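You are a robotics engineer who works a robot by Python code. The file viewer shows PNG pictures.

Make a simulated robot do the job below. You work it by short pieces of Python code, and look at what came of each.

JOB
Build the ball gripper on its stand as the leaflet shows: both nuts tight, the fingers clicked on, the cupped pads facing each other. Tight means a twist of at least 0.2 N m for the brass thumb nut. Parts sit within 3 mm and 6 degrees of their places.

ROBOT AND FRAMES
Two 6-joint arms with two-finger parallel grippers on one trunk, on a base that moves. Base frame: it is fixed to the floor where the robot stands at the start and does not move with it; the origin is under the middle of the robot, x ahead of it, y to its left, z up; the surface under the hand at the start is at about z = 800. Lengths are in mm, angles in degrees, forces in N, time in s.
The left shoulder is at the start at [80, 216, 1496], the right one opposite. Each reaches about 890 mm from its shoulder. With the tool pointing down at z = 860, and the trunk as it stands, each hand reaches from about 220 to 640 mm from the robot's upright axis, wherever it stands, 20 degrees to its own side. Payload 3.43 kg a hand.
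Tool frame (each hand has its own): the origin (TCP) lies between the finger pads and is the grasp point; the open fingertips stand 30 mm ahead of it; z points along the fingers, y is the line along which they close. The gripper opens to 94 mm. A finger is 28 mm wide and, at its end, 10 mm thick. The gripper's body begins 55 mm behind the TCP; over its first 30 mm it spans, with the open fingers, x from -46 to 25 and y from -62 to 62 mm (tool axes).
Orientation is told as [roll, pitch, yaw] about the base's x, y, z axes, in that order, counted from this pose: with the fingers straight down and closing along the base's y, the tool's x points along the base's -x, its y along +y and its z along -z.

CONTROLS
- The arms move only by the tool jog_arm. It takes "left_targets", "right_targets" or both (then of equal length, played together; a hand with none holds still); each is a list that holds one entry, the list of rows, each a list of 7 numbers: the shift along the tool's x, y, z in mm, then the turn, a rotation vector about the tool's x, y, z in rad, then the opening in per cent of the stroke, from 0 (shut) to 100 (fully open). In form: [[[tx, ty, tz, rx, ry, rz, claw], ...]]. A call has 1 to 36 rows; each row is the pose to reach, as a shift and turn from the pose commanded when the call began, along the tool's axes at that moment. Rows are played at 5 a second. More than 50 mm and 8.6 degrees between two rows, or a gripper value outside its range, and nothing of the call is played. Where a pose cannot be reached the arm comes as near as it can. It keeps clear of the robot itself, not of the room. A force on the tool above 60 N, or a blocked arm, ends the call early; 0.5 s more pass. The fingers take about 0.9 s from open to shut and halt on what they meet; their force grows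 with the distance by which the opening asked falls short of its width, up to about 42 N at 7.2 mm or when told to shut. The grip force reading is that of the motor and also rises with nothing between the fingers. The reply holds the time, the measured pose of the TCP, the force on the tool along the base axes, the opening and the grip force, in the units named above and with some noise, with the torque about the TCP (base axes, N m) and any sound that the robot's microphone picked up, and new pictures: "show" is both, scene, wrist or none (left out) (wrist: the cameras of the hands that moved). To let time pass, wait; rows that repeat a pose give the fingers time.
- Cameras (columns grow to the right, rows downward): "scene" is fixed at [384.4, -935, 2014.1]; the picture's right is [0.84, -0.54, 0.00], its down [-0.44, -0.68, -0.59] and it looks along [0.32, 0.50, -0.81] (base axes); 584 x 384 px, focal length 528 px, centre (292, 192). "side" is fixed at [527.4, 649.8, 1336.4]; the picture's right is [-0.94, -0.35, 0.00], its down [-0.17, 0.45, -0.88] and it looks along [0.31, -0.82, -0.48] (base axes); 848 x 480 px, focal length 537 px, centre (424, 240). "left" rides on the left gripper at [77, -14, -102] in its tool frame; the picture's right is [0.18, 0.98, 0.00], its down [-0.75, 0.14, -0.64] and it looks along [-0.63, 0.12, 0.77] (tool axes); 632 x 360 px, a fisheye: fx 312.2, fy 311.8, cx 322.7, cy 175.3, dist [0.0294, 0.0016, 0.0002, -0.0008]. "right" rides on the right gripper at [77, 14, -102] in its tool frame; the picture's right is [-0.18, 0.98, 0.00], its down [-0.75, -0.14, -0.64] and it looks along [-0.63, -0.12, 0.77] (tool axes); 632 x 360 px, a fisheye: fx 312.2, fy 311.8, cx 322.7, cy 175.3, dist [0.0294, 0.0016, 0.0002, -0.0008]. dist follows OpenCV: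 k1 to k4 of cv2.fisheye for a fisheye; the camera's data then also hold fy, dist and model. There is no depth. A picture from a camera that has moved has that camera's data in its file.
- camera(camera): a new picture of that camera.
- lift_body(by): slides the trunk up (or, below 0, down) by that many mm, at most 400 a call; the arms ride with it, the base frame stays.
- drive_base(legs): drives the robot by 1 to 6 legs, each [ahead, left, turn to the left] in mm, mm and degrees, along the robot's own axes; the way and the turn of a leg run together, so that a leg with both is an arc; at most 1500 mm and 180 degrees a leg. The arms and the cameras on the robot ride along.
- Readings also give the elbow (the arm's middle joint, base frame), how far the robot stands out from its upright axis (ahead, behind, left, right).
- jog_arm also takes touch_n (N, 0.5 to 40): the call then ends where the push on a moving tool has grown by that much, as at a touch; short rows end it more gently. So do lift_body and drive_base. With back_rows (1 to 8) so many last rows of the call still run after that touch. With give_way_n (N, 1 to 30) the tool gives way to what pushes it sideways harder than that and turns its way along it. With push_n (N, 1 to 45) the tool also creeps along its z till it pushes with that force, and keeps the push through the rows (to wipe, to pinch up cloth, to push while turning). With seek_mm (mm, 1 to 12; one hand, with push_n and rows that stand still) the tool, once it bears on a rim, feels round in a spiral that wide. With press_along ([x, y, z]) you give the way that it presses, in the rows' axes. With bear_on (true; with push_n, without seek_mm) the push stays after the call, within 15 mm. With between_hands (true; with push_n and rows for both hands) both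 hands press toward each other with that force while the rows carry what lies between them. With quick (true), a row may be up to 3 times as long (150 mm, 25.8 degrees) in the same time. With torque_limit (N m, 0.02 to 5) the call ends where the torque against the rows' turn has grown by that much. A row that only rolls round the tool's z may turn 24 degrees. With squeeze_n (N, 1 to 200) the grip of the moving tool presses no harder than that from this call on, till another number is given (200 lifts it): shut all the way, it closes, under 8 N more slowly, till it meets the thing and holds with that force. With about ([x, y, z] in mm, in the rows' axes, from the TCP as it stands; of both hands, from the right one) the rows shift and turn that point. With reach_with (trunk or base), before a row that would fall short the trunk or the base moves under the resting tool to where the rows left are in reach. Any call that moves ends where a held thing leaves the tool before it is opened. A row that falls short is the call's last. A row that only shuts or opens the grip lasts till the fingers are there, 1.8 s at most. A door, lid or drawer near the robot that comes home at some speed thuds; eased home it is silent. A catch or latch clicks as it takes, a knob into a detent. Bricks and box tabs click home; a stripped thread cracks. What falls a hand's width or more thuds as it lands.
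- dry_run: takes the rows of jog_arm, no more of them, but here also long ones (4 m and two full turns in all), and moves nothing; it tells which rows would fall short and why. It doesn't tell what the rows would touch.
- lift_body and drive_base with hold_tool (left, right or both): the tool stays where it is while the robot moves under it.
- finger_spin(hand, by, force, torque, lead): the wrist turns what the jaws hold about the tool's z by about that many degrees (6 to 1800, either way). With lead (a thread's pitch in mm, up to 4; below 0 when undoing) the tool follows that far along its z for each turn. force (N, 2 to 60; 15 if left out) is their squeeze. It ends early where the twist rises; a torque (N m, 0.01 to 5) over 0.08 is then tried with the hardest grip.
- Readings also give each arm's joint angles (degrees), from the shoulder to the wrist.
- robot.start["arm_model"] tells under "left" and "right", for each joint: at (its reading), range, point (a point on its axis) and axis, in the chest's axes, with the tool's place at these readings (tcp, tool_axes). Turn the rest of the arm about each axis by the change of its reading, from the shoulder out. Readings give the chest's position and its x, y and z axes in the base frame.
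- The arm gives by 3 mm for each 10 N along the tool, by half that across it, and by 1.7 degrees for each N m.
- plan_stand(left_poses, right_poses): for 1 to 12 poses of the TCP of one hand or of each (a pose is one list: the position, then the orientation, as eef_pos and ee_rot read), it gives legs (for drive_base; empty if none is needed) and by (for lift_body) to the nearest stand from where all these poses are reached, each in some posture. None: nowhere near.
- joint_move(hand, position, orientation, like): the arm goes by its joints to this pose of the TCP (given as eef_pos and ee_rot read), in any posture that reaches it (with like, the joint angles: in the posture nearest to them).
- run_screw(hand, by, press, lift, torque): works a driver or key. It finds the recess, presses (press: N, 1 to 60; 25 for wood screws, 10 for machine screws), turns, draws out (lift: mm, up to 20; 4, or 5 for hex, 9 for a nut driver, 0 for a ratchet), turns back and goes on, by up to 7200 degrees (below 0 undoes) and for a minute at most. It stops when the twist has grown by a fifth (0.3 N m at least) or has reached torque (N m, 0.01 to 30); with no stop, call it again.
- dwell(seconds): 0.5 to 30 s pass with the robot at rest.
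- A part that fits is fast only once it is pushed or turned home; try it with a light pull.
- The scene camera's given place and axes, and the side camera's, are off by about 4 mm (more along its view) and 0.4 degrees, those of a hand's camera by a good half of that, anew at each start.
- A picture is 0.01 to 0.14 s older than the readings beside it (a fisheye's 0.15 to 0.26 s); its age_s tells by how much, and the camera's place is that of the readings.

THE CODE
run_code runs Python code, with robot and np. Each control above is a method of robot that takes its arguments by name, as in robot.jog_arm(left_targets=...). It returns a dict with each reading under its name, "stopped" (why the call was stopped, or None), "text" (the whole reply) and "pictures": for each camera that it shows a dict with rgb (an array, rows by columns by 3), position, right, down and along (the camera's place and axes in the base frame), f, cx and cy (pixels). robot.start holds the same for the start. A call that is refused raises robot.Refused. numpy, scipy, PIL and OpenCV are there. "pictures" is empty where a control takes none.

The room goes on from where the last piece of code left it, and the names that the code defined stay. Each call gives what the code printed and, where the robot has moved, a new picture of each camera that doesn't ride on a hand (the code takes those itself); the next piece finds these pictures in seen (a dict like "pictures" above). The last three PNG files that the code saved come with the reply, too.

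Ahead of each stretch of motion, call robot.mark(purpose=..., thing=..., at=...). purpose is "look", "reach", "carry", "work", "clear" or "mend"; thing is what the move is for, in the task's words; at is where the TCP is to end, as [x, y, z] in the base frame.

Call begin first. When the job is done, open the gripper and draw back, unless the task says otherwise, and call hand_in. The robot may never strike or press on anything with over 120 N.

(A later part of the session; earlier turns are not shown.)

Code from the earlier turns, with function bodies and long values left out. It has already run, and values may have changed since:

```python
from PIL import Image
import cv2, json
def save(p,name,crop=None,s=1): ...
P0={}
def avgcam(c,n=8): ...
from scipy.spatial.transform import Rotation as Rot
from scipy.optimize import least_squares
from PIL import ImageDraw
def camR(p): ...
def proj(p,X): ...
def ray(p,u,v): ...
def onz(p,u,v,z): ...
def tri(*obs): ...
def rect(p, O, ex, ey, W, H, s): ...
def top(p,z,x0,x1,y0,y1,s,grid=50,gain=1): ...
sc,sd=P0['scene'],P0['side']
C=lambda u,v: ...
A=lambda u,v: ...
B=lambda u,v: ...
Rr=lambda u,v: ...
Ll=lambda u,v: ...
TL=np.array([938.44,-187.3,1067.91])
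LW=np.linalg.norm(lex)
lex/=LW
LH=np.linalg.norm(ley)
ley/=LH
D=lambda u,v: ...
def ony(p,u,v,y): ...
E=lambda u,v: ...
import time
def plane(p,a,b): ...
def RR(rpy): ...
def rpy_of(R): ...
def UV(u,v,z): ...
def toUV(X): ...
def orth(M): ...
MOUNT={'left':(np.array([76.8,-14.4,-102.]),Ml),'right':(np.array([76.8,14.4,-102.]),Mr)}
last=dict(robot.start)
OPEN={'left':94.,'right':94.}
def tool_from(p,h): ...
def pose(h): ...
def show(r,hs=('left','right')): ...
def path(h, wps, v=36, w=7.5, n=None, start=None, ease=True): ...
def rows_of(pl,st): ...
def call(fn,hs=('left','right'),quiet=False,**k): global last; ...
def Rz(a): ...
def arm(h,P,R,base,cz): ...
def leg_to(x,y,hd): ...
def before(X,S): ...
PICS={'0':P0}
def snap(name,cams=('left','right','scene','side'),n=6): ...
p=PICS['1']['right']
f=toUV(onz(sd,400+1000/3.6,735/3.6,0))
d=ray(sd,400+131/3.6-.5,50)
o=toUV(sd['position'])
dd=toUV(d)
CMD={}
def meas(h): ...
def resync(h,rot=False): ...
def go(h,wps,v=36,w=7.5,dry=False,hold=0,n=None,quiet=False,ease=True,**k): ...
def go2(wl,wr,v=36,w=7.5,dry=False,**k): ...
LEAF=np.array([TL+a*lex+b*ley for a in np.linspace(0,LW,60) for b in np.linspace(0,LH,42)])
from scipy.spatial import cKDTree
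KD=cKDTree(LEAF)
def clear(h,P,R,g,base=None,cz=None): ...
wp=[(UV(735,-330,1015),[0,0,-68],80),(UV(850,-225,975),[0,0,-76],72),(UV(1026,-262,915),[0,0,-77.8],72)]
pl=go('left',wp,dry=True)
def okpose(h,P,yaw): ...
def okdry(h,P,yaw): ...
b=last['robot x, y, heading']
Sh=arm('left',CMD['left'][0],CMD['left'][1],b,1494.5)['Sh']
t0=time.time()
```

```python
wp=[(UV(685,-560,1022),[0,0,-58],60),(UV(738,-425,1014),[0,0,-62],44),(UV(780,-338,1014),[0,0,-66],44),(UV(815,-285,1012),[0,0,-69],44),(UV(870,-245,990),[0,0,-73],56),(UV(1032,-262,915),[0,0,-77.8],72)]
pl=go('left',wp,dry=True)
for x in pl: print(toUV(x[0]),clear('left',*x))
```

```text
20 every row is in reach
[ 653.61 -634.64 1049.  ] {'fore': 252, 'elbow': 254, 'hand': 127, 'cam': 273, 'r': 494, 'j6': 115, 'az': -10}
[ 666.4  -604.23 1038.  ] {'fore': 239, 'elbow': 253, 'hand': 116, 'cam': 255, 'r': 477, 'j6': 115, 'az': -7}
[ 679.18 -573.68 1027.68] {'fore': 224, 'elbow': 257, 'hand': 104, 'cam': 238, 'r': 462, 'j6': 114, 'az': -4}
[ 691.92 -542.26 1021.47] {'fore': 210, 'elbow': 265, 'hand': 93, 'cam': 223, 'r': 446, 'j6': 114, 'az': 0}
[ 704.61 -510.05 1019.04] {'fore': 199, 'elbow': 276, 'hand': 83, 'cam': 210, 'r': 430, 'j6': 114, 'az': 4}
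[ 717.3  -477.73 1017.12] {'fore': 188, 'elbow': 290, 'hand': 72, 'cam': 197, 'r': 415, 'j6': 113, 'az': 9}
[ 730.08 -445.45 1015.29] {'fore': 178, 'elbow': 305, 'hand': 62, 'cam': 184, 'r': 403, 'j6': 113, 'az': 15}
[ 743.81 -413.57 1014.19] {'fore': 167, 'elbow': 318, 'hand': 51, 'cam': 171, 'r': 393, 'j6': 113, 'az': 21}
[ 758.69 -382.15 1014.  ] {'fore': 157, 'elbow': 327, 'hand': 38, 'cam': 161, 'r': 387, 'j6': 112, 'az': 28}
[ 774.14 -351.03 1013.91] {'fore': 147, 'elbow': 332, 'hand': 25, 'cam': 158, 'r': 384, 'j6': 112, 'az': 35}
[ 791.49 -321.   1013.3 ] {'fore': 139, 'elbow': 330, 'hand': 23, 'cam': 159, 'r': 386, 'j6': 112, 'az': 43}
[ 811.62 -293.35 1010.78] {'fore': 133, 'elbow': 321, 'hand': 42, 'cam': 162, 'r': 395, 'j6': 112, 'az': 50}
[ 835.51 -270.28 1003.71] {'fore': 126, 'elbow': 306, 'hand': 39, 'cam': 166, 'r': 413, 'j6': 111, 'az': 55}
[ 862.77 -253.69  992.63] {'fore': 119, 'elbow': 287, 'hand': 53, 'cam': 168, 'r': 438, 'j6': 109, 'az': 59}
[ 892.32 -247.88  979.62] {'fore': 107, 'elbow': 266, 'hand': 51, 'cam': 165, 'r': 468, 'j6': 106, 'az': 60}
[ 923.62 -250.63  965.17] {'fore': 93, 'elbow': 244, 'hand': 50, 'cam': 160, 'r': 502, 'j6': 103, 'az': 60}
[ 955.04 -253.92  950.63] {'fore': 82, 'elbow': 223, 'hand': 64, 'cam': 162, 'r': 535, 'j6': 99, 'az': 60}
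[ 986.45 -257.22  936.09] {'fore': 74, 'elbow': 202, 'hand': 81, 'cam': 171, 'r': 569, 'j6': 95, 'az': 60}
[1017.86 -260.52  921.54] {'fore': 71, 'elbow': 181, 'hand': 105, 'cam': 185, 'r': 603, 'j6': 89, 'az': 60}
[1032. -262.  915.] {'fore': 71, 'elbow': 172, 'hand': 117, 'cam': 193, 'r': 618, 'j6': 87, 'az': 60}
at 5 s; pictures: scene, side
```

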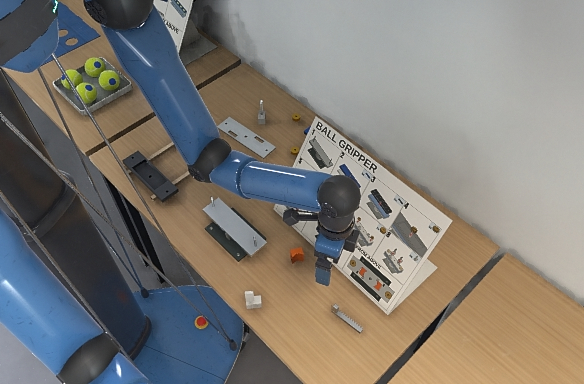

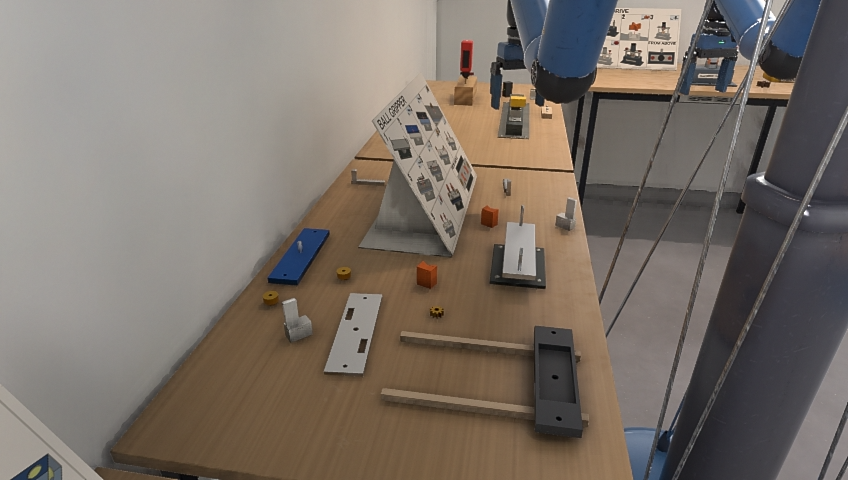

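```python
robot.mark(purpose='reach',thing='blue base plate',at=[1066,-85,836])
wp[2]=(UV(776,-338,1014),[0,0,-66],40);wp[-1]=(UV(1030,-262,910),[0,0,-77.8],72)
go('left',wp,dry=True)
r=go('left',wp,v=33)
P=snap('3');save(P['left'],'l.png',s=2)
```

```text
20 every row is in reach
t 10.3 stopped None base [349.4, -178.2, -55.2] chest [349.6, -175.9, 1495.1]
  left read [1059.8, -77.1, 911.0] [-0.3, 0.2, -77.8] cam [1059.72  -76.61  911.09] [ -0.33  -0.06 -77.75] uv [1030.32 -259.47] F [0.2, 0.2, 0.2] T [-0.02, 0.02, 0.02] w 71.0 0.1 q [59.9, 23.1, 0.0, 62.7, 0.0, -86.1, -82.6]
   | left joints allow a turn about the tool's z of: [90.0, -250.0]
  cmd [1059.85  -79.16  910.  ] [  0.    0.  -77.8]
at 10 s; pictures: scene, side, l.png
```

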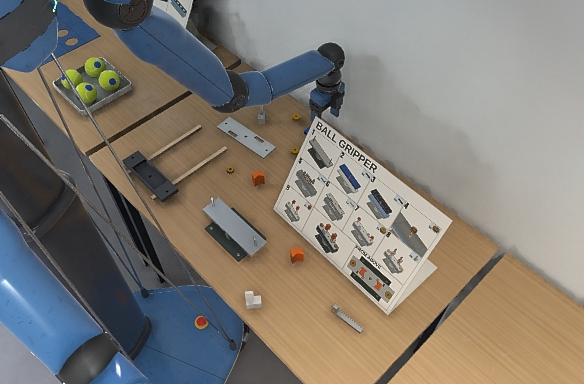

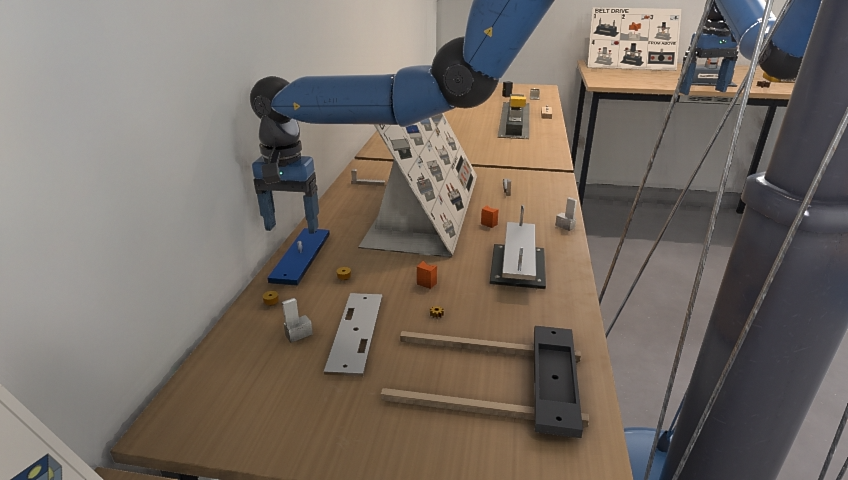

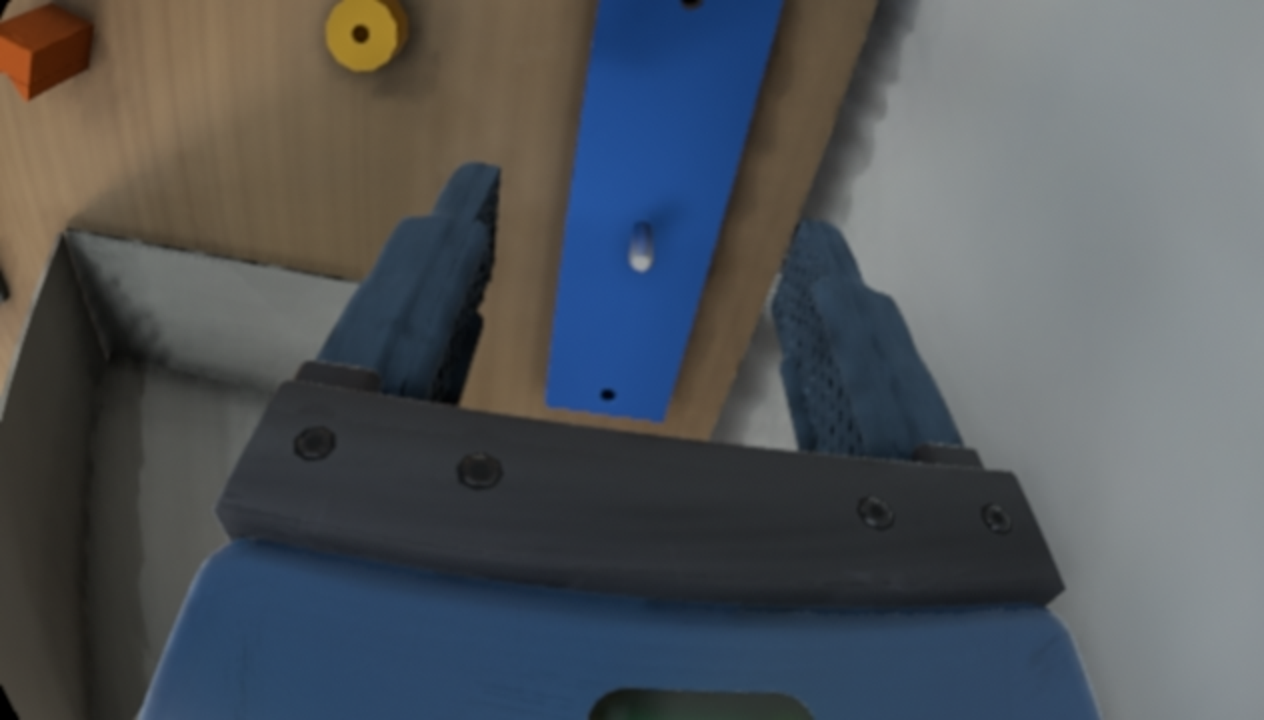

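```python
def gray(p,ch=None):
    a=np.asarray(p['rgb'],float);return a.mean(2) if ch is None else a@np.array(ch,float)
def blob(p,u,v,r=3,sign=-1,ch=None):
    g=gray(p,ch).astype(np.float32);k=4
    for it in range(4):
        o=np.arange(-r*1.35*k,r*1.35*k+1)/k;uu,vv=np.meshgrid(u+o,v+o);w=cv2.remap(g,uu.astype(np.float32),vv.astype(np.float32),cv2.INTER_LINEAR,borderMode=cv2.BORDER_REPLICATE)*sign
        d=np.hypot(uu-u,vv-v);bg=np.median(w[(d>r)&(d<r*1.35)]);w=(w-bg)*(d<=r);w=np.clip(w-.3*w.max(),0,None)
        u,v=(w*uu).sum()/w.sum(),(w*vv).sum()/w.sum()
    return u,v
OBS=[]  # (point, picset, cam, u, v, sigma)
def ob(nm,k,c,u,v,r=None,sign=-1,sig=.25):
    if r: 
        u2,v2=blob(PICS[k][c],u,v,r,sign)
        if np.hypot(u2-u,v2-v)>1.5: print('moved',nm,k,c,u2-u,v2-v)
        u,v=u2,v2
    else: sig=max(sig,.5)
    OBS.append((nm,k,c,u,v,sig))
H2=lambda u,v:(u/2-.5,v/2-.5)
for nm,q,r in [('cc',(680,257),2),('cl',(580,192),2),('cr',(783,326),2),('n1',(931,158),1.5),('n2',(925,323),1.5),('pi',(602,421),1.5),('hl',(114,363),2)]: ob(nm,'0','scene',*C(*q)[1:],r)
for nm,q,sg in [('hc',(601,305),-1),('hr',(668,366),-1),('s1',(845,513),1),('s2',(953,619),1)]: ob(nm,'1','scene',q[0]/4-.5,100+q[1]/4-.5,2,sg,.25 if sg<0 else .5)
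for nm,q,r in [('cc',(635,774),3.5),('cl',(570,996),3),('cr',(690,588),3),('n1',(123,570),2.5),('n2',(563,424),2.5),('pi',(1121,657),2.3),('bl',(208,450),3),('br',(390,189),2.2)]: ob(nm,'0','side',*A(*q)[1:],r)
for nm,q,r in [('hl',(1005,754),4),('hc',(999,679),4),('hr',(996,598),3.5)]: ob(nm,'0','side',q[0]/1.8-.5,q[1]/1.8-.5,r)
for nm,q in [('s1',(1046,651)),('s2',(1042,498)),('s3',(836,633)),('s4',(853,485))]: ob(nm,'0','side',*B(*q)[1:])
for nm,q,r in [('hl',(679,101),4),('hc',(526,98),5),('hr',(378,115),4),('s1',(180,160),0),('s2',(81,178),0)]: ob(nm,'0','left',*H2(*q),r)
for nm,q,r in [('cc',(1136,379),3),('cl',(1203,348),2.5),('hc',(1246,65),4),('hr',(1173,89),3.5),('pi',(1091,304),2.5),('s1',(948,159),0),('s2',(785,208),0)]: ob(nm,'0','right',*H2(*q),r)
for nm,q,r in [('cc',(1146,191),4),('cl',(1225,155),3),('cr',(1055,233),3.5),('pi',(1066,66),3.5),('n1',(1091,370),2.5),('n2',(991,325),3),('BL',(792,149),0)]: ob(nm,'1','left',*H2(*q),r)
for nm,q,r in [('n2',(360,34),7),('br',(608,394),5)]: ob(nm,'3','left',*H2(*q),r)
for nm,q,r in [('fc',(769,231),4),('fl',(839,158),3.5),('fr',(705,297),3.5),('BR',(651,272),0)]: ob(nm,'2','left',*H2(*q),r)
for nm,q,r in [('fc',(1103,338),3),('fl',(1161,296),2.5)]: ob(nm,'1','right',*H2(*q),r)
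for nm,q,r in [('fc',(552,893),2),('fl',(465,816),0),('fr',(641,973),0),('BR',(638,1075),0),('TR',(963,603),0)]: ob(nm,'0','scene',260+q[0]/5-.5,100+q[1]/5-.5,r)
for nm,o in dict(BL=[C(818,622),B(612,528)],TL=[C(1028,157),(sd,320+313/6-.5,60+360/6-.5)],TR=[(sd,320+605/6-.5,60+78/6-.5)],BR=[B(735,125)],stL=[C(509,560),B(957,489),Rr(1051,259),Ll(168,264)],stR=[C(722,763),B(962,278),Rr(778,341),Ll(17,279)]).items():
    for p,u,v in o: ob(nm,'0',[c for c in P0 if P0[c] is p][0],u,v,sig=.7)
# points on the gripper itself
for c,qs in dict(left=[(314,442),(479,470),(876,512),(996,518)],right=[(318,528),(434,523),(805,484),(960,458)]).items():
    for i,q in enumerate(qs): ob('g%d'%i,'0',c,*H2(*q))
save(P0['left'],'a.png',(170,60,490,180),5);save(P0['right'],'b.png',(160,70,480,190),5);save(PICS['3']['left'],'c.png',(170,60,490,180),5)
```

```text
moved pi 0 right 1.227580716149646 1.6479434383681166
moved n1 1 left 0.14480279794202033 1.6607362391332003
at 10 s; pictures: a.png, b.png, c.png
```

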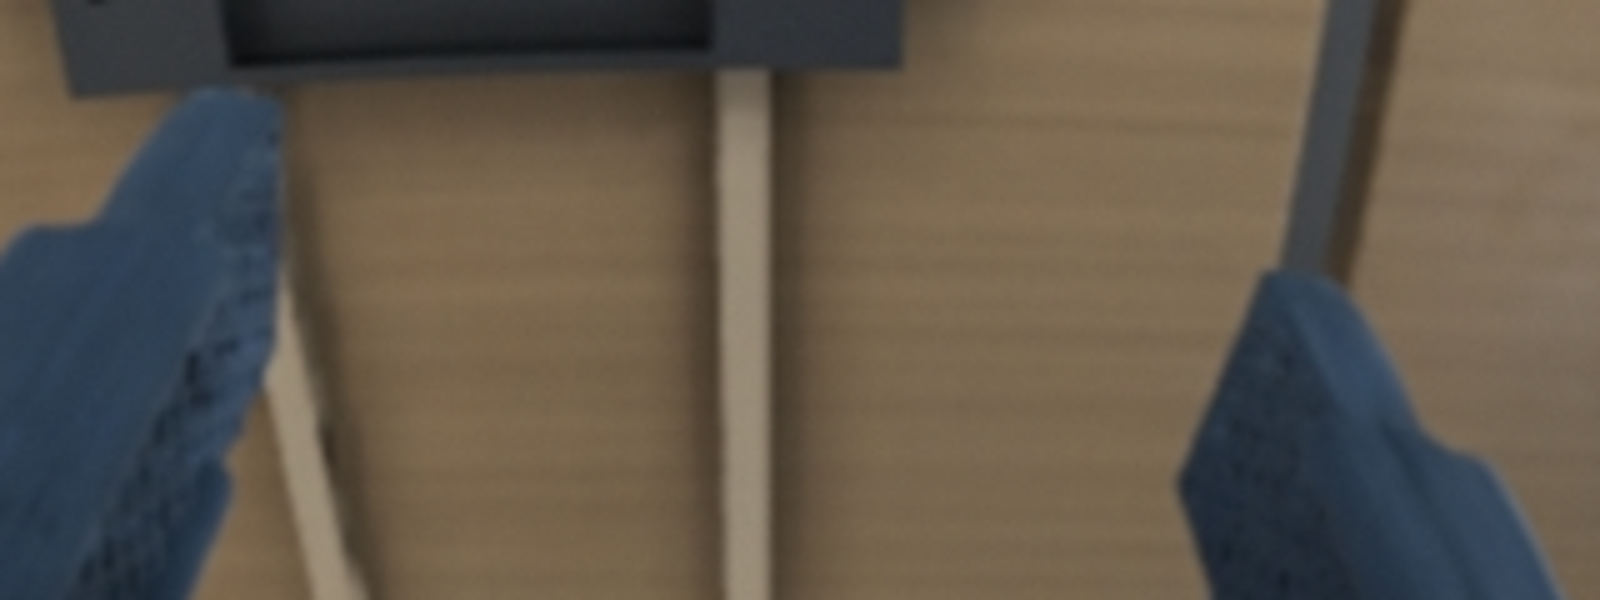

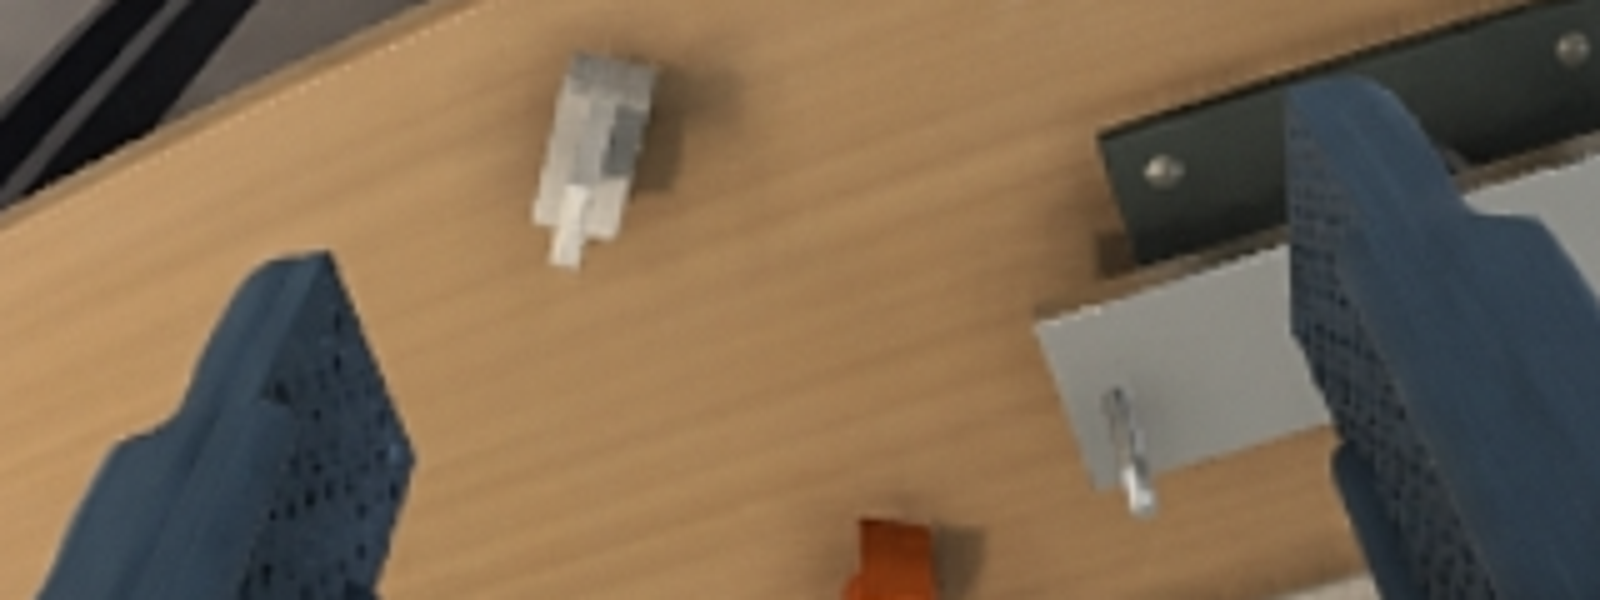

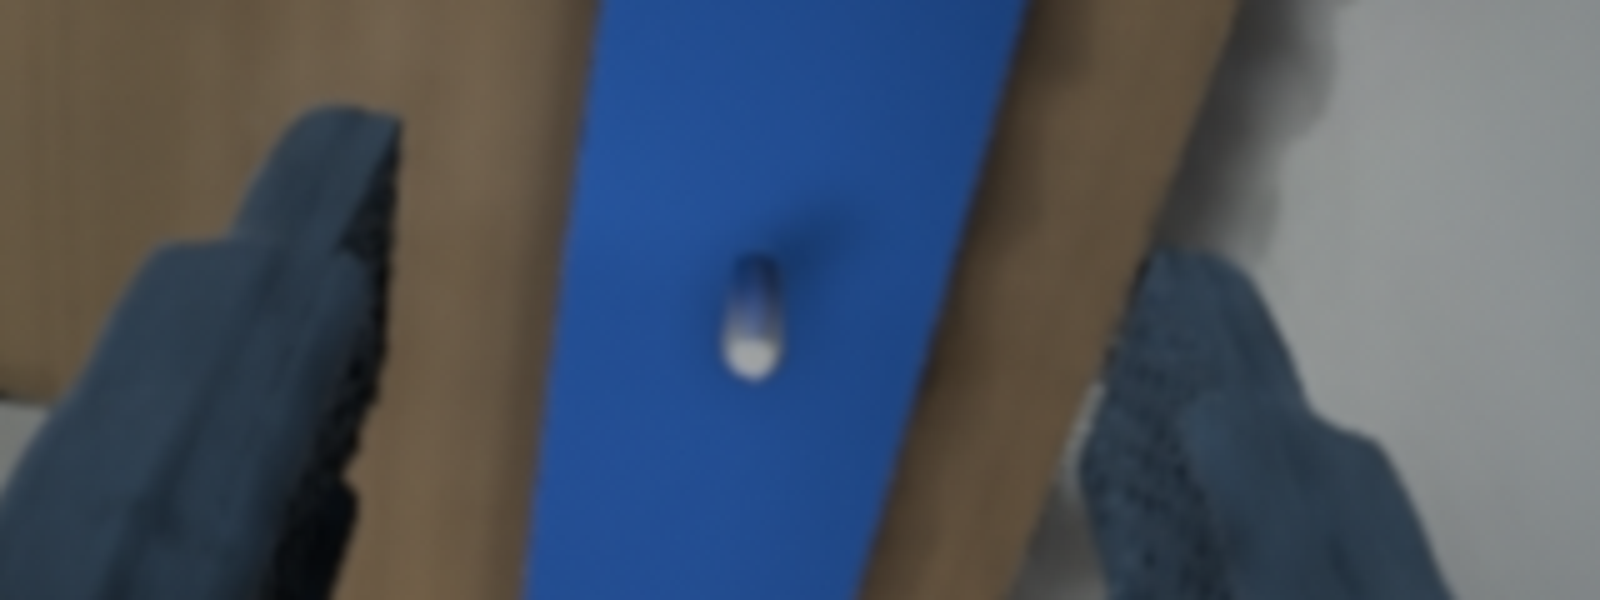

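```python
RD={('0','left'):([516.8,129.5,1055.6],[.1,.1,0]),('0','right'):([529.9,-356.8,1054.6],[0,0,0]),('1','left'):([713.1,-285.2,1054.8],[0,0,-24.4]),('1','right'):([523.8,-732,1055.8],[.1,0,-24.4]),('2','left'):([750.3,-526.2,1054.2],[.1,.1,-55.2]),('2','right'):([360.2,-814.1,1054.6],[0,0,-55.2]),('3','left'):(last['left_eef_pos'],last['left_ee_rot']),('3','right'):(last['right_eef_pos'],last['right_ee_rot'])}
def snap(name,cams=('left','right','scene','side'),n=6):
    PICS[name]={c:avgcam(c,n) for c in cams}
    for h in('left','right'): RD[name,h]=(last[h+'_eef_pos'],last[h+'_ee_rot'])
    return PICS[name]
def remount():
    S=np.diag([1,-1.,1]);F=np.diag([-1.,1,1]);ts=[];Ms=[]
    for (k,h),(P,e) in RD.items():
        if h not in PICS[k]: continue
        p=PICS[k][h];R=RR(e);t=R.T@(p['position']-P);M=R.T@camR(p)
        if h=='right': t=S@t;M=S@M@F
        ts.append(t);Ms.append(M)
    t=np.mean(ts,0);M=orth(np.mean(Ms,0));MOUNT['left']=(t,M);MOUNT['right']=(S@t,S@M@F);print('mount',t,np.std(ts,0),np.std([np.degrees(Rot.from_matrix(m@M.T).as_rotvec()) for m in Ms],0))
remount()
def toolpose(k,h):
    P,R=tool_from(PICS[k][h],h);P2,e=RD[k,h];return (P+np.array(P2))/2,orth(R+1.5*RR(e))
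OBS=[o for o in OBS if (o[0],o[1],o[2]) not in(('pi','0','right'),('n1','1','left'))]
for nm,q in [('gmn',(283,100)),('gpn',(1265,270)),('gpf',(1178,487))]: ob(nm,'0','left',170+q[0]/5-.5,60+q[1]/5-.5,sig=.7)
for nm,q in [('gmn',(328,252)),('gmf',(415,460)),('gpn',(1287,88)),('gpf',(1290,333))]: ob(nm,'0','right',160+q[0]/5-.5,70+q[1]/5-.5,sig=.7)
def mk(p,pos,R):
    q=dict(p);q['position']=pos;q['right'],q['down'],q['along']=R.T;return q
rv=lambda d:Rot.from_rotvec(np.radians(d)).as_matrix()
CAL={c:np.zeros(6) for c in('scene','side','left','right')}
def toolcam(p,h,cal=None):
    x=(cal or CAL)[h];return mk(p,MOUNT[h][0]+x[:3],rv(x[3:])@MOUNT[h][1])
def cam(k,c,cal=None,dp=np.zeros(6)):
    p=PICS[k][c];x=(cal or CAL)[c]
    if c in('scene','side'): return mk(p,p['position']+x[:3],rv(x[3:])@orth(camR(p)))
    P,R=toolpose(k,c);P=P+dp[:3];R=rv(dp[3:])@R;t=toolcam(p,c,cal);return mk(p,P+R@t['position'],R@camR(t))
PT={}
def BA(extra=None,verbose=True):
    global CAL,DP
    names=sorted({o[0] for o in OBS if o[0][0]!='g' and sum(q[0]==o[0] for q in OBS)>1});views=sorted({(o[1],o[2]) for o in OBS});hv=[v for v in views if v[1] in MOUNT]
    for n in names:
        if n not in PT: PT[n]=tri(*[(cam(o[1],o[2]),o[3],o[4]) for o in OBS if o[0]==n])[0]
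    x0=np.r_[np.concatenate([CAL[c] for c in CAL]),np.zeros(6*len(hv)),[13.5,41,22,-61,25.5],np.concatenate([PT[n] for n in names])]
    use=[o for o in OBS if o[0] in names or o[0][0]=='g']
    def un(x):
        cal={c:x[6*i:6*i+6] for i,c in enumerate(CAL)};dp={v:x[24+6*i:30+6*i] for i,v in enumerate(hv)};j=24+6*len(hv)
        return cal,dp,x[j:j+5],{n:x[j+5+3*i:j+8+3*i] for i,n in enumerate(names)}
    def f(x):
        cal,dp,g,pt=un(x);cs={v:cam(*v,cal,dp.get(v)) for v in views};res=[]
        G=dict(gmn=[g[0],-47,30],gpn=[g[0],47,30],gmf=[-g[0],-47,30],gpf=[-g[0],47,30],g0=[g[4],-g[1],g[3]],g1=[g[4],-g[2],g[3]],g2=[g[4],g[2],g[3]],g3=[g[4],g[1],g[3]])
        for n,k,c,u,v,s in use: res+=list(((proj(toolcam(P0[c],c,cal),G[n]) if n[0]=='g' else proj(cs[k,c],pt[n]))-[u,v])/s)
        for c in cal: res+=list(cal[c]/(np.r_[[4]*3,[.35]*3]*(.5 if c in MOUNT else 1)))
        for v in hv: res+=list(dp[v]/np.r_[[.45]*3,[.07]*3])
        res+=[(g[4]-25.5)/.7]
        if extra: res+=extra(pt)
        return np.array(res)
    s=least_squares(f,x0,loss='soft_l1',f_scale=1.5);CAL,DP,g,pt=un(s.x);PT.update(pt);sg=np.sqrt(np.diag(np.linalg.inv(s.jac.T@s.jac)))
    for i,c in enumerate(CAL): print(c,CAL[c],sg[6*i:6*i+6])
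    print('g',g,'cost',s.cost,len(s.fun)-len(x0));print(DP)
    for i,o in enumerate(use):
        if np.abs(s.fun[2*i:2*i+2]).max()>2.2: print('res',o[:3],s.fun[2*i:2*i+2]*o[5])
    if verbose:
        for n in names: print(n,PT[n],toUV(PT[n])[:2])
nrm=np.linalg.norm
def ex(pt):
    L=nrm(pt['cl']-pt['cr'])
    return [(pt['cl'][2]-pt['cr'][2])/.3,(pt['cl'][2]-pt['cc'][2])/.3,(pt['hl'][2]-pt['hr'][2])/.3,(pt['n1'][2]-pt['n2'][2])/.3,(pt['stL'][2]-pt['stR'][2])/.3,(nrm(pt['hl']-pt['hr'])-L)/.2,(nrm(pt['stL']-pt['stR'])-L)/.2]
BA(ex);print(nrm(PT['cl']-PT['cr']))
```

```text
mount [  77.62  -14.39 -101.48] [0.42 0.95 0.54] [0.09 0.12 0.04]
scene [ 1.37  3.39 -9.46  0.01 -0.04 -0.3 ] [2.95 2.74 3.35 0.13 0.13 0.08]
side [ 1.19  1.54 -1.58  0.16  0.05 -0.04] [1.87 1.5  2.04 0.11 0.16 0.09]
left [-4.2   0.75  1.01 -0.03 -0.   -0.05] [0.37 0.23 0.42 0.07 0.11 0.07]
right [ 0.53 -0.2  -0.78 -0.09 -0.12  0.12] [0.38 0.24 0.43 0.07 0.11 0.08]
g [ 13.6   38.37  21.06 -62.69  24.49] cost 22.007273898675358 104
{('0', 'left'): array([-0.06, -0.04, -0.02, -0.02, -0.  ,  0.02]), ('0', 'right'): array([-0.2 ,  0.08,  0.01,  0.01,  0.03,  0.02]), ('1', 'left'): array([ 0.05, -0.11,  0.08,  0.01, -0.01, -0.02]), ('1', 'right'): array([ 0.32, -0.42,  0.14, -0.02, -0.05, -0.13]), ('2', 'left'): array([-0.17,  0.39, -0.11,  0.03,  0.02,  0.03]), ('3', 'left'): array([ 0.04,  0.03, -0.02, -0.01, -0.01, -0.02])}
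BL [ 794.66 -213.63  801.33] [ 745.49 -348.37]
BR [ 859.95 -628.    803.5 ] [ 737.83 -767.79]
TL [ 942.15 -189.27 1061.98] [ 894.97 -350.  ]
TR [1010.57 -602.83 1059.65] [ 890.54 -769.15]
br [1090.66 -195.7   808.06] [1040.11 -382.12]
cc [865.95  59.69 803.45] [863.16 -91.58]
cl [841.94 140.98 803.48] [853.63  -7.37]
cr [889.95 -21.98 803.47] [ 872.61 -176.18]
fc [ 867.61 -542.33  845.03] [ 760.26 -684.75]
fl [ 858.29 -485.61  845.48] [ 760.93 -627.27]
fr [ 877.21 -599.15  844.56] [ 759.84 -742.37]
hc [555.53  68.85 813.37] [559.05 -28.66]
hl [539.65 152.13 823.91] [557.87  56.11]
hr [571.46 -14.75 823.86] [ 560.21 -113.75]
n1 [1037.03   39.15  813.35] [1028.07 -141.53]
n2 [957.77 -73.78 813.36] [ 930.41 -238.98]
pi [762.34 -28.88 807.53] [ 745.75 -160.82]
s1 [ 619.98 -178.41  806.33] [ 579.58 -283.35]
s2 [ 640.56 -288.21  806.04] [ 580.78 -395.07]
stL [ 651.64 -141.67  884.68] [ 617.14 -252.68]
stR [ 682.82 -308.68  884.66] [ 618.84 -422.56]
169.88080117084743
at 10 s; pictures: none, as the robot has not moved
```

```python
def seg(a,b,n=10,m=.06):
    a,b=np.array(a,float),np.array(b,float);t=np.linspace(m,1-m,n)[:,None];return np.c_[a+t*(b-a),np.tile((b-a)/nrm(b-a),(n,1))]
def circ(c,r,n=16,a0=0,a1=360):
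    a=np.radians(np.linspace(a0,a1,n,endpoint=(a1-a0<360)));return np.c_[c[0]+r*np.cos(a),c[1]+r*np.sin(a),np.full(n,c[2]),-np.sin(a),np.cos(a),0*a]
def rectE(x0,x1,y0,y1,z,n=(10,10)): return np.vstack([seg([x0,y0,z],[x1,y0,z],n[0]),seg([x0,y1,z],[x1,y1,z],n[0]),seg([x0,y0,z],[x0,y1,z],n[1]),seg([x1,y0,z],[x1,y1,z],n[1])])
def boxE(x0,x1,y0,y1,z0,z1,n=10): return np.vstack([rectE(x0,x1,y0,y1,z0,(n,n)),rectE(x0,x1,y0,y1,z1,(n,n))]+[seg([x,y,z0],[x,y,z1],n) for x in(x0,x1) for y in(y0,y1)])
def xf(Ed,P,R): return np.c_[Ed[:,:3]@R.T+P,Ed[:,3:]@R.T]
def findedge(p,Ed,rng=3,thr=4):
    a=proj(p,Ed[:,:3]);t=proj(p,Ed[:,:3]+.1*Ed[:,3:])-a;t/=nrm(t,axis=1)[:,None]+1e-12;n=np.c_[-t[:,1],t[:,0]];o=np.arange(-rng-1,rng+1.01,.25);im=np.asarray(p['rgb'],np.float32);pr=0
    for k in(-.7,0,.7):
        q=(a[:,None]+n[:,None]*o[None,:,None]+k*t[:,None]).astype(np.float32);pr=pr+cv2.remap(im,q[...,0],q[...,1],cv2.INTER_CUBIC)/3
    g=nrm(pr[:,4:]-pr[:,:-4],axis=2);oo=o[2:-2];i=(g*np.exp(-.5*(oo/(1.3*rng))**2)).argmax(1);gm=g[np.arange(len(g)),i]
    w=np.clip(g-.7*gm[:,None],0,None)*(np.abs(oo[None]-oo[i][:,None])<1.3);off=(w*oo).sum(1)/(w.sum(1)+1e-9)
    h_,w_=im.shape[:2];ok=(gm>thr)&(i>0)&(i<len(oo)-1)&(a[:,0]>3)&(a[:,0]<w_-4)&(a[:,1]>3)&(a[:,1]<h_-4)
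    return a+n*off[:,None],n,ok
def efit(model,x0,sig,rngs=(5,3,2,1.5),thr=4,pr=True):
    # model(x)-> list of (camera, edge samples)
    x=np.array(x0,float);x0=x.copy();sig=np.array(sig,float)
    for rg in rngs:
        ms=[findedge(p,E,rg,thr) for p,E in model(x)]
        def f(y): return np.concatenate([(((proj(p,E[:,:3])-q)*n).sum(1)/.3)[ok] for (p,E),(q,n,ok) in zip(model(y),ms)]+[(y-x0)/sig])
        s=least_squares(f,x,loss='soft_l1',x_scale=np.minimum(sig,1));x=s.x
    sg=np.sqrt(np.diag(np.linalg.pinv(s.jac.T@s.jac)))
    if pr: print('fit',x,'+-',sg,'med res px',round(float(np.median(np.abs(s.fun[:-len(x)])))*.3,2),'n',[int(m[2].sum()) for m in ms])
    return x
def over(p,Es,name=None,crop=None,s=None,gain=1,pad=14,size=1100):
    if not isinstance(Es,list): Es=[Es]
    qs=[proj(p,E[:,:3]) for E in Es];h_,w_=p['rgb'].shape[:2]
    if crop is None:
        q=np.vstack(qs);crop=(int(max(0,q[:,0].min()-pad)),int(max(0,q[:,1].min()-pad)),int(min(w_,q[:,0].max()+pad)),int(min(h_,q[:,1].max()+pad)))
    s=s or min(14,size//max(crop[2]-crop[0],crop[3]-crop[1]))
    im=Image.fromarray(np.clip(p['rgb']*float(gain),0,255).astype(np.uint8)).crop(crop);im=im.resize((im.width*s,im.height*s),Image.BICUBIC);d=ImageDraw.Draw(im)
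    for q,col in zip(qs,[(255,0,0),(0,255,0),(255,255,0),(255,0,255),(0,255,255)]*3):
        for u,v in q:
            u,v=(u+.5-crop[0])*s,(v+.5-crop[1])*s;d.ellipse([u-1,v-1,u+1,v+1],fill=col)
    if name: im.save(name);print(name,'crop',crop,'s',s)
    return im
def sheet(ims,name):
    W=sum(i.width for i in ims);H=max(i.height for i in ims);o=Image.new('RGB',(W,H));x=0
    for i in ims: o.paste(i,(x,0));x+=i.width
    o.save(name)
c3,cs=cam('3','left'),cam('0','side')
# plate frame: x across (to the wall), y along (to the left)
def m(x):
    P=np.r_[x[:2],0];R=Rz(x[2]);z,w,l,r,zb=x[3:]
    E=rectE(-w,w,-l,l,z,(10,30))
    return [(c3,xf(np.vstack([E,circ([0,-85,z],r),circ([0,85,z],r)]),P,R)),(cs,xf(np.vstack([E,seg([-w,l,zb],[w,l,zb]),seg([-w,-l,zb],[-w,l,zb])]),P,R))]
xb=efit(m,[1073,-112.5,12.2,809,27.5,98,3.2,800],[3,3,1,2,1,2,1,2])
sheet([over(p,E,gain=1.4,size=900) for p,E in m(xb)],'a.png')
print(tri((c3,170+753/5-.5,60+358/5-.5),(cs,250+297/6-.5,200+252/6-.5)))
```

```text
fit [1072.6  -112.21   12.27  808.24   28.16   98.06    2.85  797.57] +- [0.06 0.14 0.03 0.14 0.03 0.16 0.09 0.24] med res px 0.13 n [88, 100]
(array([1072.88, -112.52,  830.42]), [array([ 0.2, -0.1]), array([ 0.1, -0. ])])
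at 10 s; pictures: a.png
```

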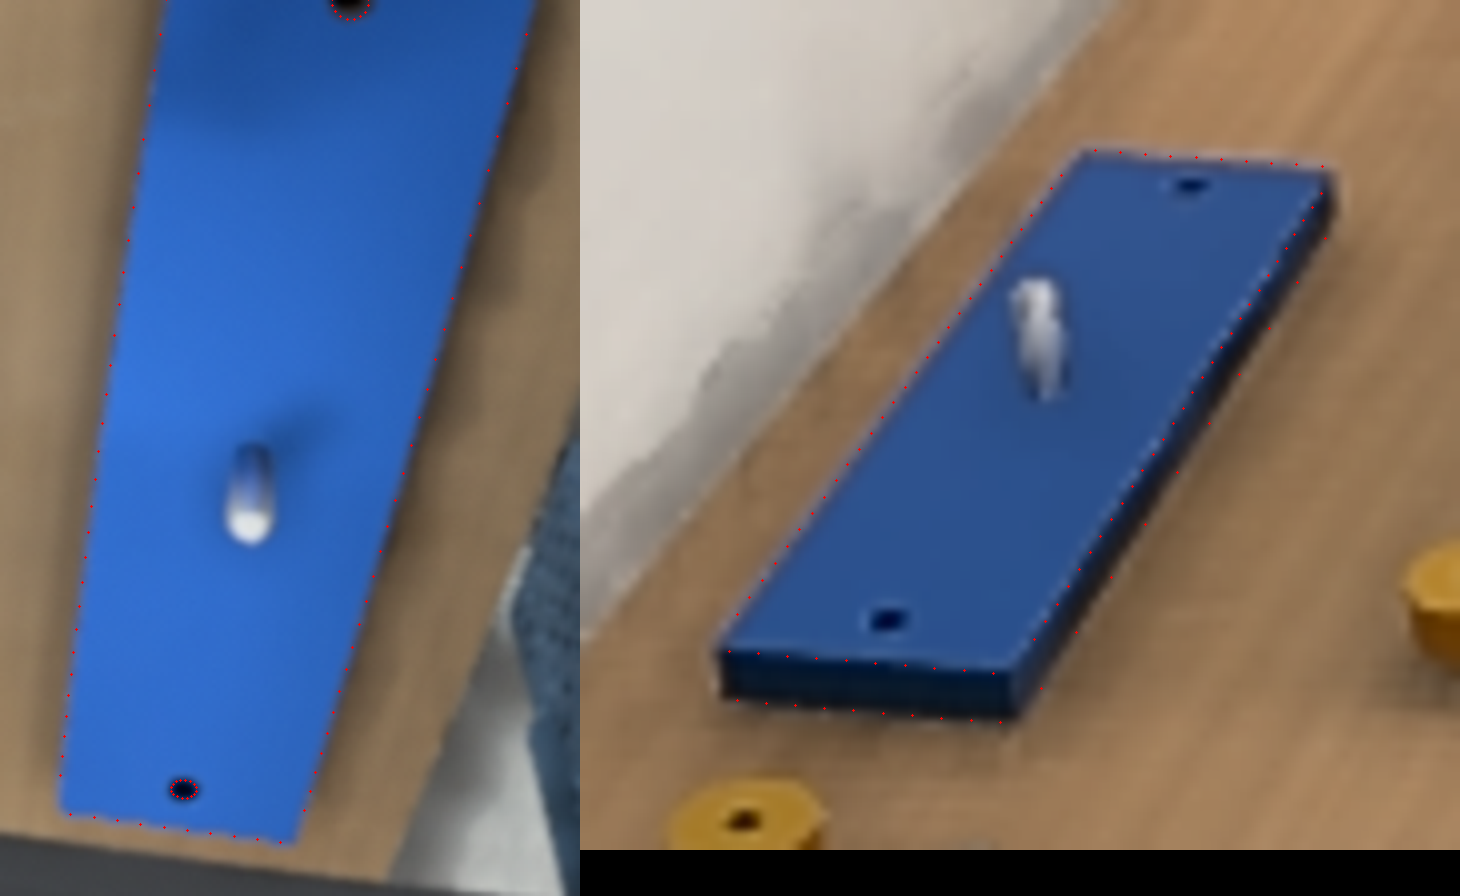

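```python
def aim(h,P,rpy=None,k=.8):
    # aim corrected for the present offset between command and measure
    Pm,Rm=meas(h);return np.array(P,float)+k*(CMD[h][0]-Pm)
G=aim('left',[1072.6,-112.2,846])
print(G,clear('left',G-[0,0,16],RR([0,0,-77.7]),72),clear('left',G-[0,0,16],RR([0,0,-77.7]),72,cz=1450))
go('left',[(G+[0,0,25],[0,0,-77.75],70),(G-[0,0,16],None,None)],dry=True)
r=go('left',[(G+[0,0,22],[0,0,-77.75],70),(G,None,None)],v=22)
P=snap('4',('left','side'))
c4=cam('4','left');over(c4,xf(rectE(-28,28,-98,98,808.3,(10,40)),[1072.6,-112.2,0],Rz(12.27)),'a.png',crop=(0,0,632,360),s=2)
```

```text
[1072.55 -113.73  844.95] {'fore': 37, 'elbow': 149, 'hand': 150, 'cam': 200, 'r': 681, 'j6': 60, 'az': 56} {'fore': 28, 'elbow': 133, 'hand': 150, 'cam': 200, 'r': 651, 'j6': 76, 'az': 56}
4 every row is in reach
t 11.7 stopped None base [349.4, -178.2, -55.2] chest [349.2, -175.9, 1495.1]
  left read [1071.2, -113.3, 845.2] [-0.2, 0.2, -77.8] cam [1072.03 -112.5   846.1 ] [ -0.23   0.05 -77.74] uv [1036.21 -296.95] F [-0.5, -0.1, -0.5] T [0.02, 0.01, 0.0] w 71.0 0.0 q [55.8, 31.6, 0.0, 35.8, 0.0, -67.7, -78.4]
   | left joints allow a turn about the tool's z of: [90.0, -250.0]
  cmd [1072.55 -113.73  844.95] [  0.     0.   -77.75]
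a.png crop (0, 0, 632, 360) s 2
at 12 s; pictures: scene, side, a.png
```

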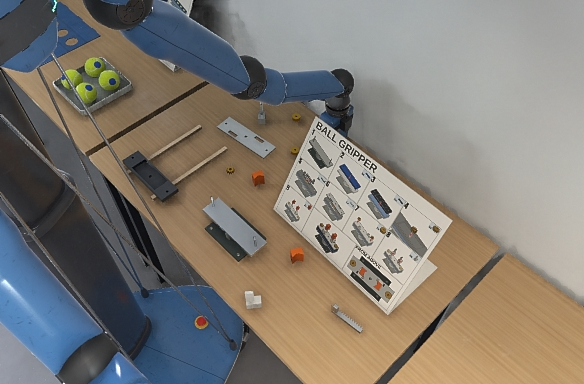

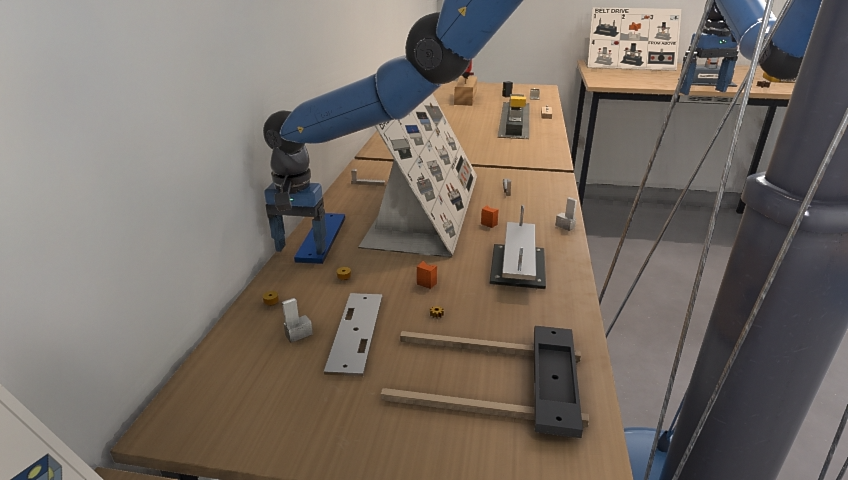

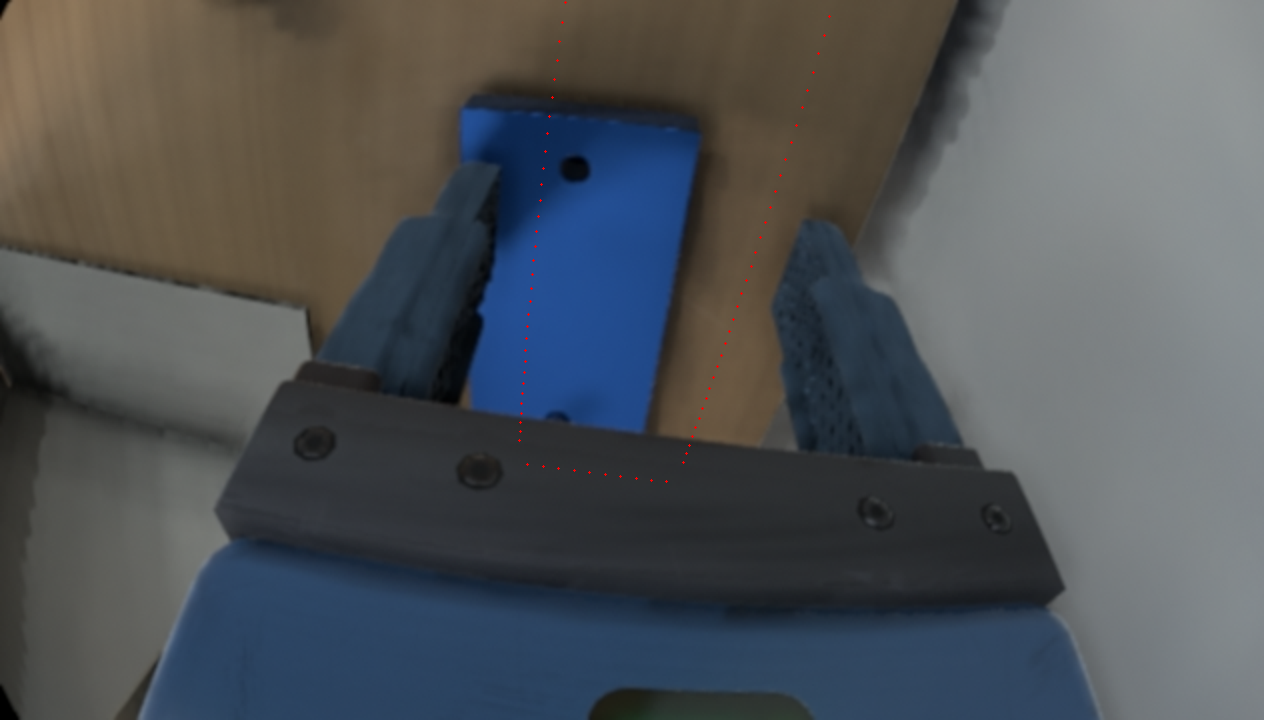

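```python
P=snap('4');c4,cs=cam('4','left'),cam('4','side')
h=onz(c4,*blob(c4,*H2(575,168),9),808.3);print(h,toUV(h))
def m(x):
    P=np.r_[x[:2],0];R=Rz(x[2]);z=x[3];w=28.1;l=98
    return [(c4,xf(np.vstack([seg([-w,l,z],[w,l,z],14),seg([w,l,z],[w,8,z],24),seg([-w,l,z],[-w,86,z],5),circ([0,85,z],x[4],20)]),P,R)),(cs,xf(np.vstack([seg([-w,-l,z],[-w,l,z],30),seg([-w,l,z],[w,l,z])]),P,R))]
c0=h-Rz(12)@[0,85,0]
xb=efit(m,[c0[0],c0[1],12.2,808.3,3],[3,3,5,.5,1],rngs=(8,5,3,2,1.5));print(toUV(np.r_[xb[:2],0]))
sheet([over(p,E,gain=1.4,size=800) for p,E in m(xb)],'a.png')
save(np.clip(np.abs(P['side']['rgb']-PICS['3']['side']['rgb'])*4,0,255),'b.png',s=1.5)
```

```text
[1049.84 -104.73  808.3 ] [1015.7  -285.44  808.3 ]
fit [1072.17 -187.09   15.06  807.94    3.49] +- [0.13 0.09 0.09 0.24 0.04] med res px 0.33 n [63, 40]
[1023.39 -370.43    0.  ]
at 12 s; pictures: a.png, b.png
```

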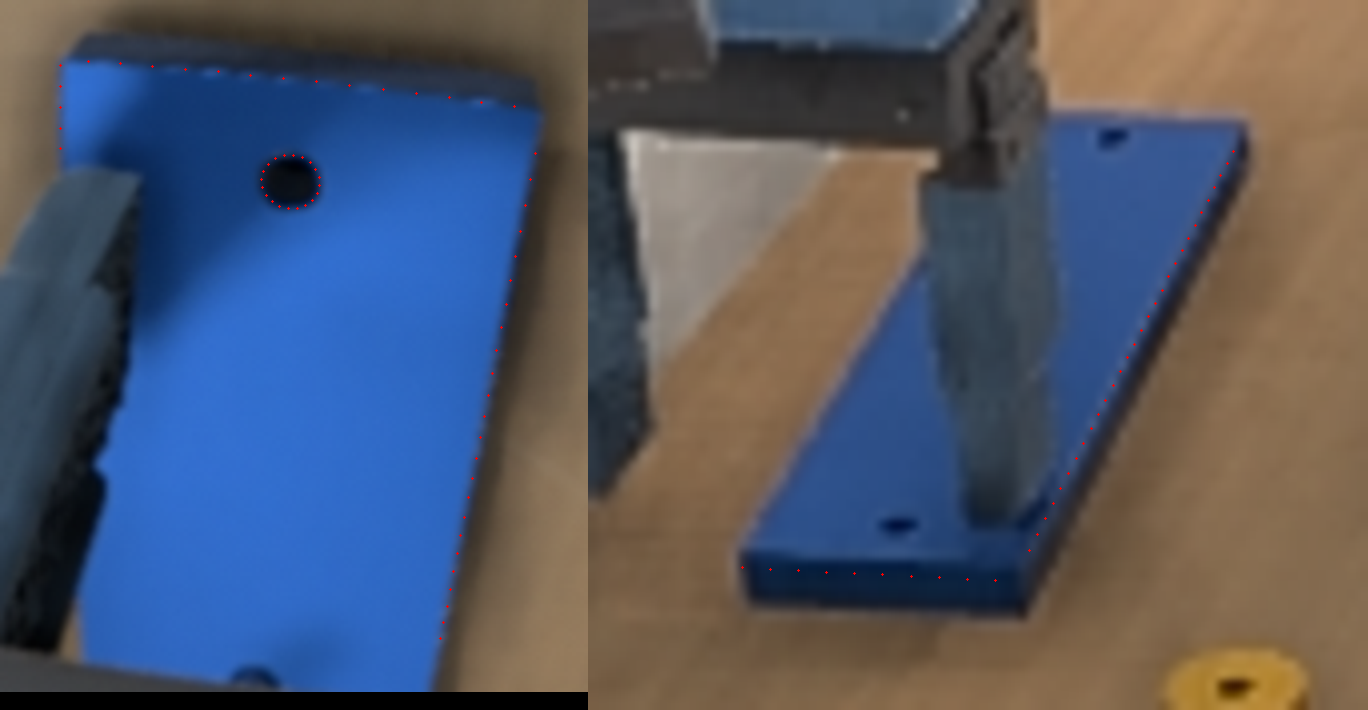

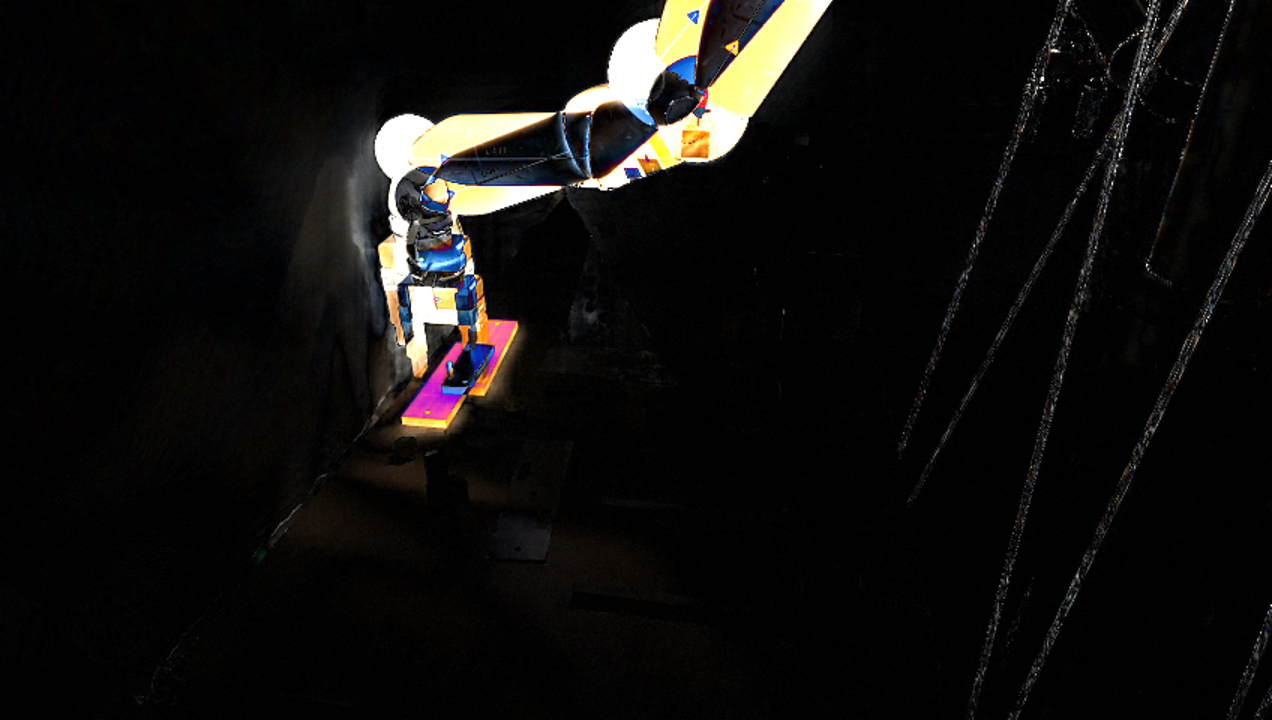

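```python
r=call('dwell',('left',),seconds=1)
P=snap('5',('left','side'));c4,cs=cam('5','left'),cam('5','side')
sheet([over(p,E,gain=1.4,size=800,pad=30) for p,E in m(xb)],'a.png')
```

```text
t 12.7 stopped None base [349.4, -178.2, -55.2] chest [349.2, -175.9, 1495.1]
  left read [1071.1, -113.2, 845.4] [-0.2, 0.1, -77.8] cam [1072.03 -112.41  846.3 ] [ -0.23   0.04 -77.74] uv [1036.22 -296.86] F [-0.6, 0.2, 0.8] T [-0.02, 0.01, -0.02] w 71.0 0.0 q [55.8, 31.6, 0.0, 36.0, 0.0, -67.8, -78.4]
   | left_mean force: [0.14, -0.04, -0.09]
   | right_mean force: [0.18, -0.18, -0.04]
at 13 s; pictures: scene, side, a.png
```

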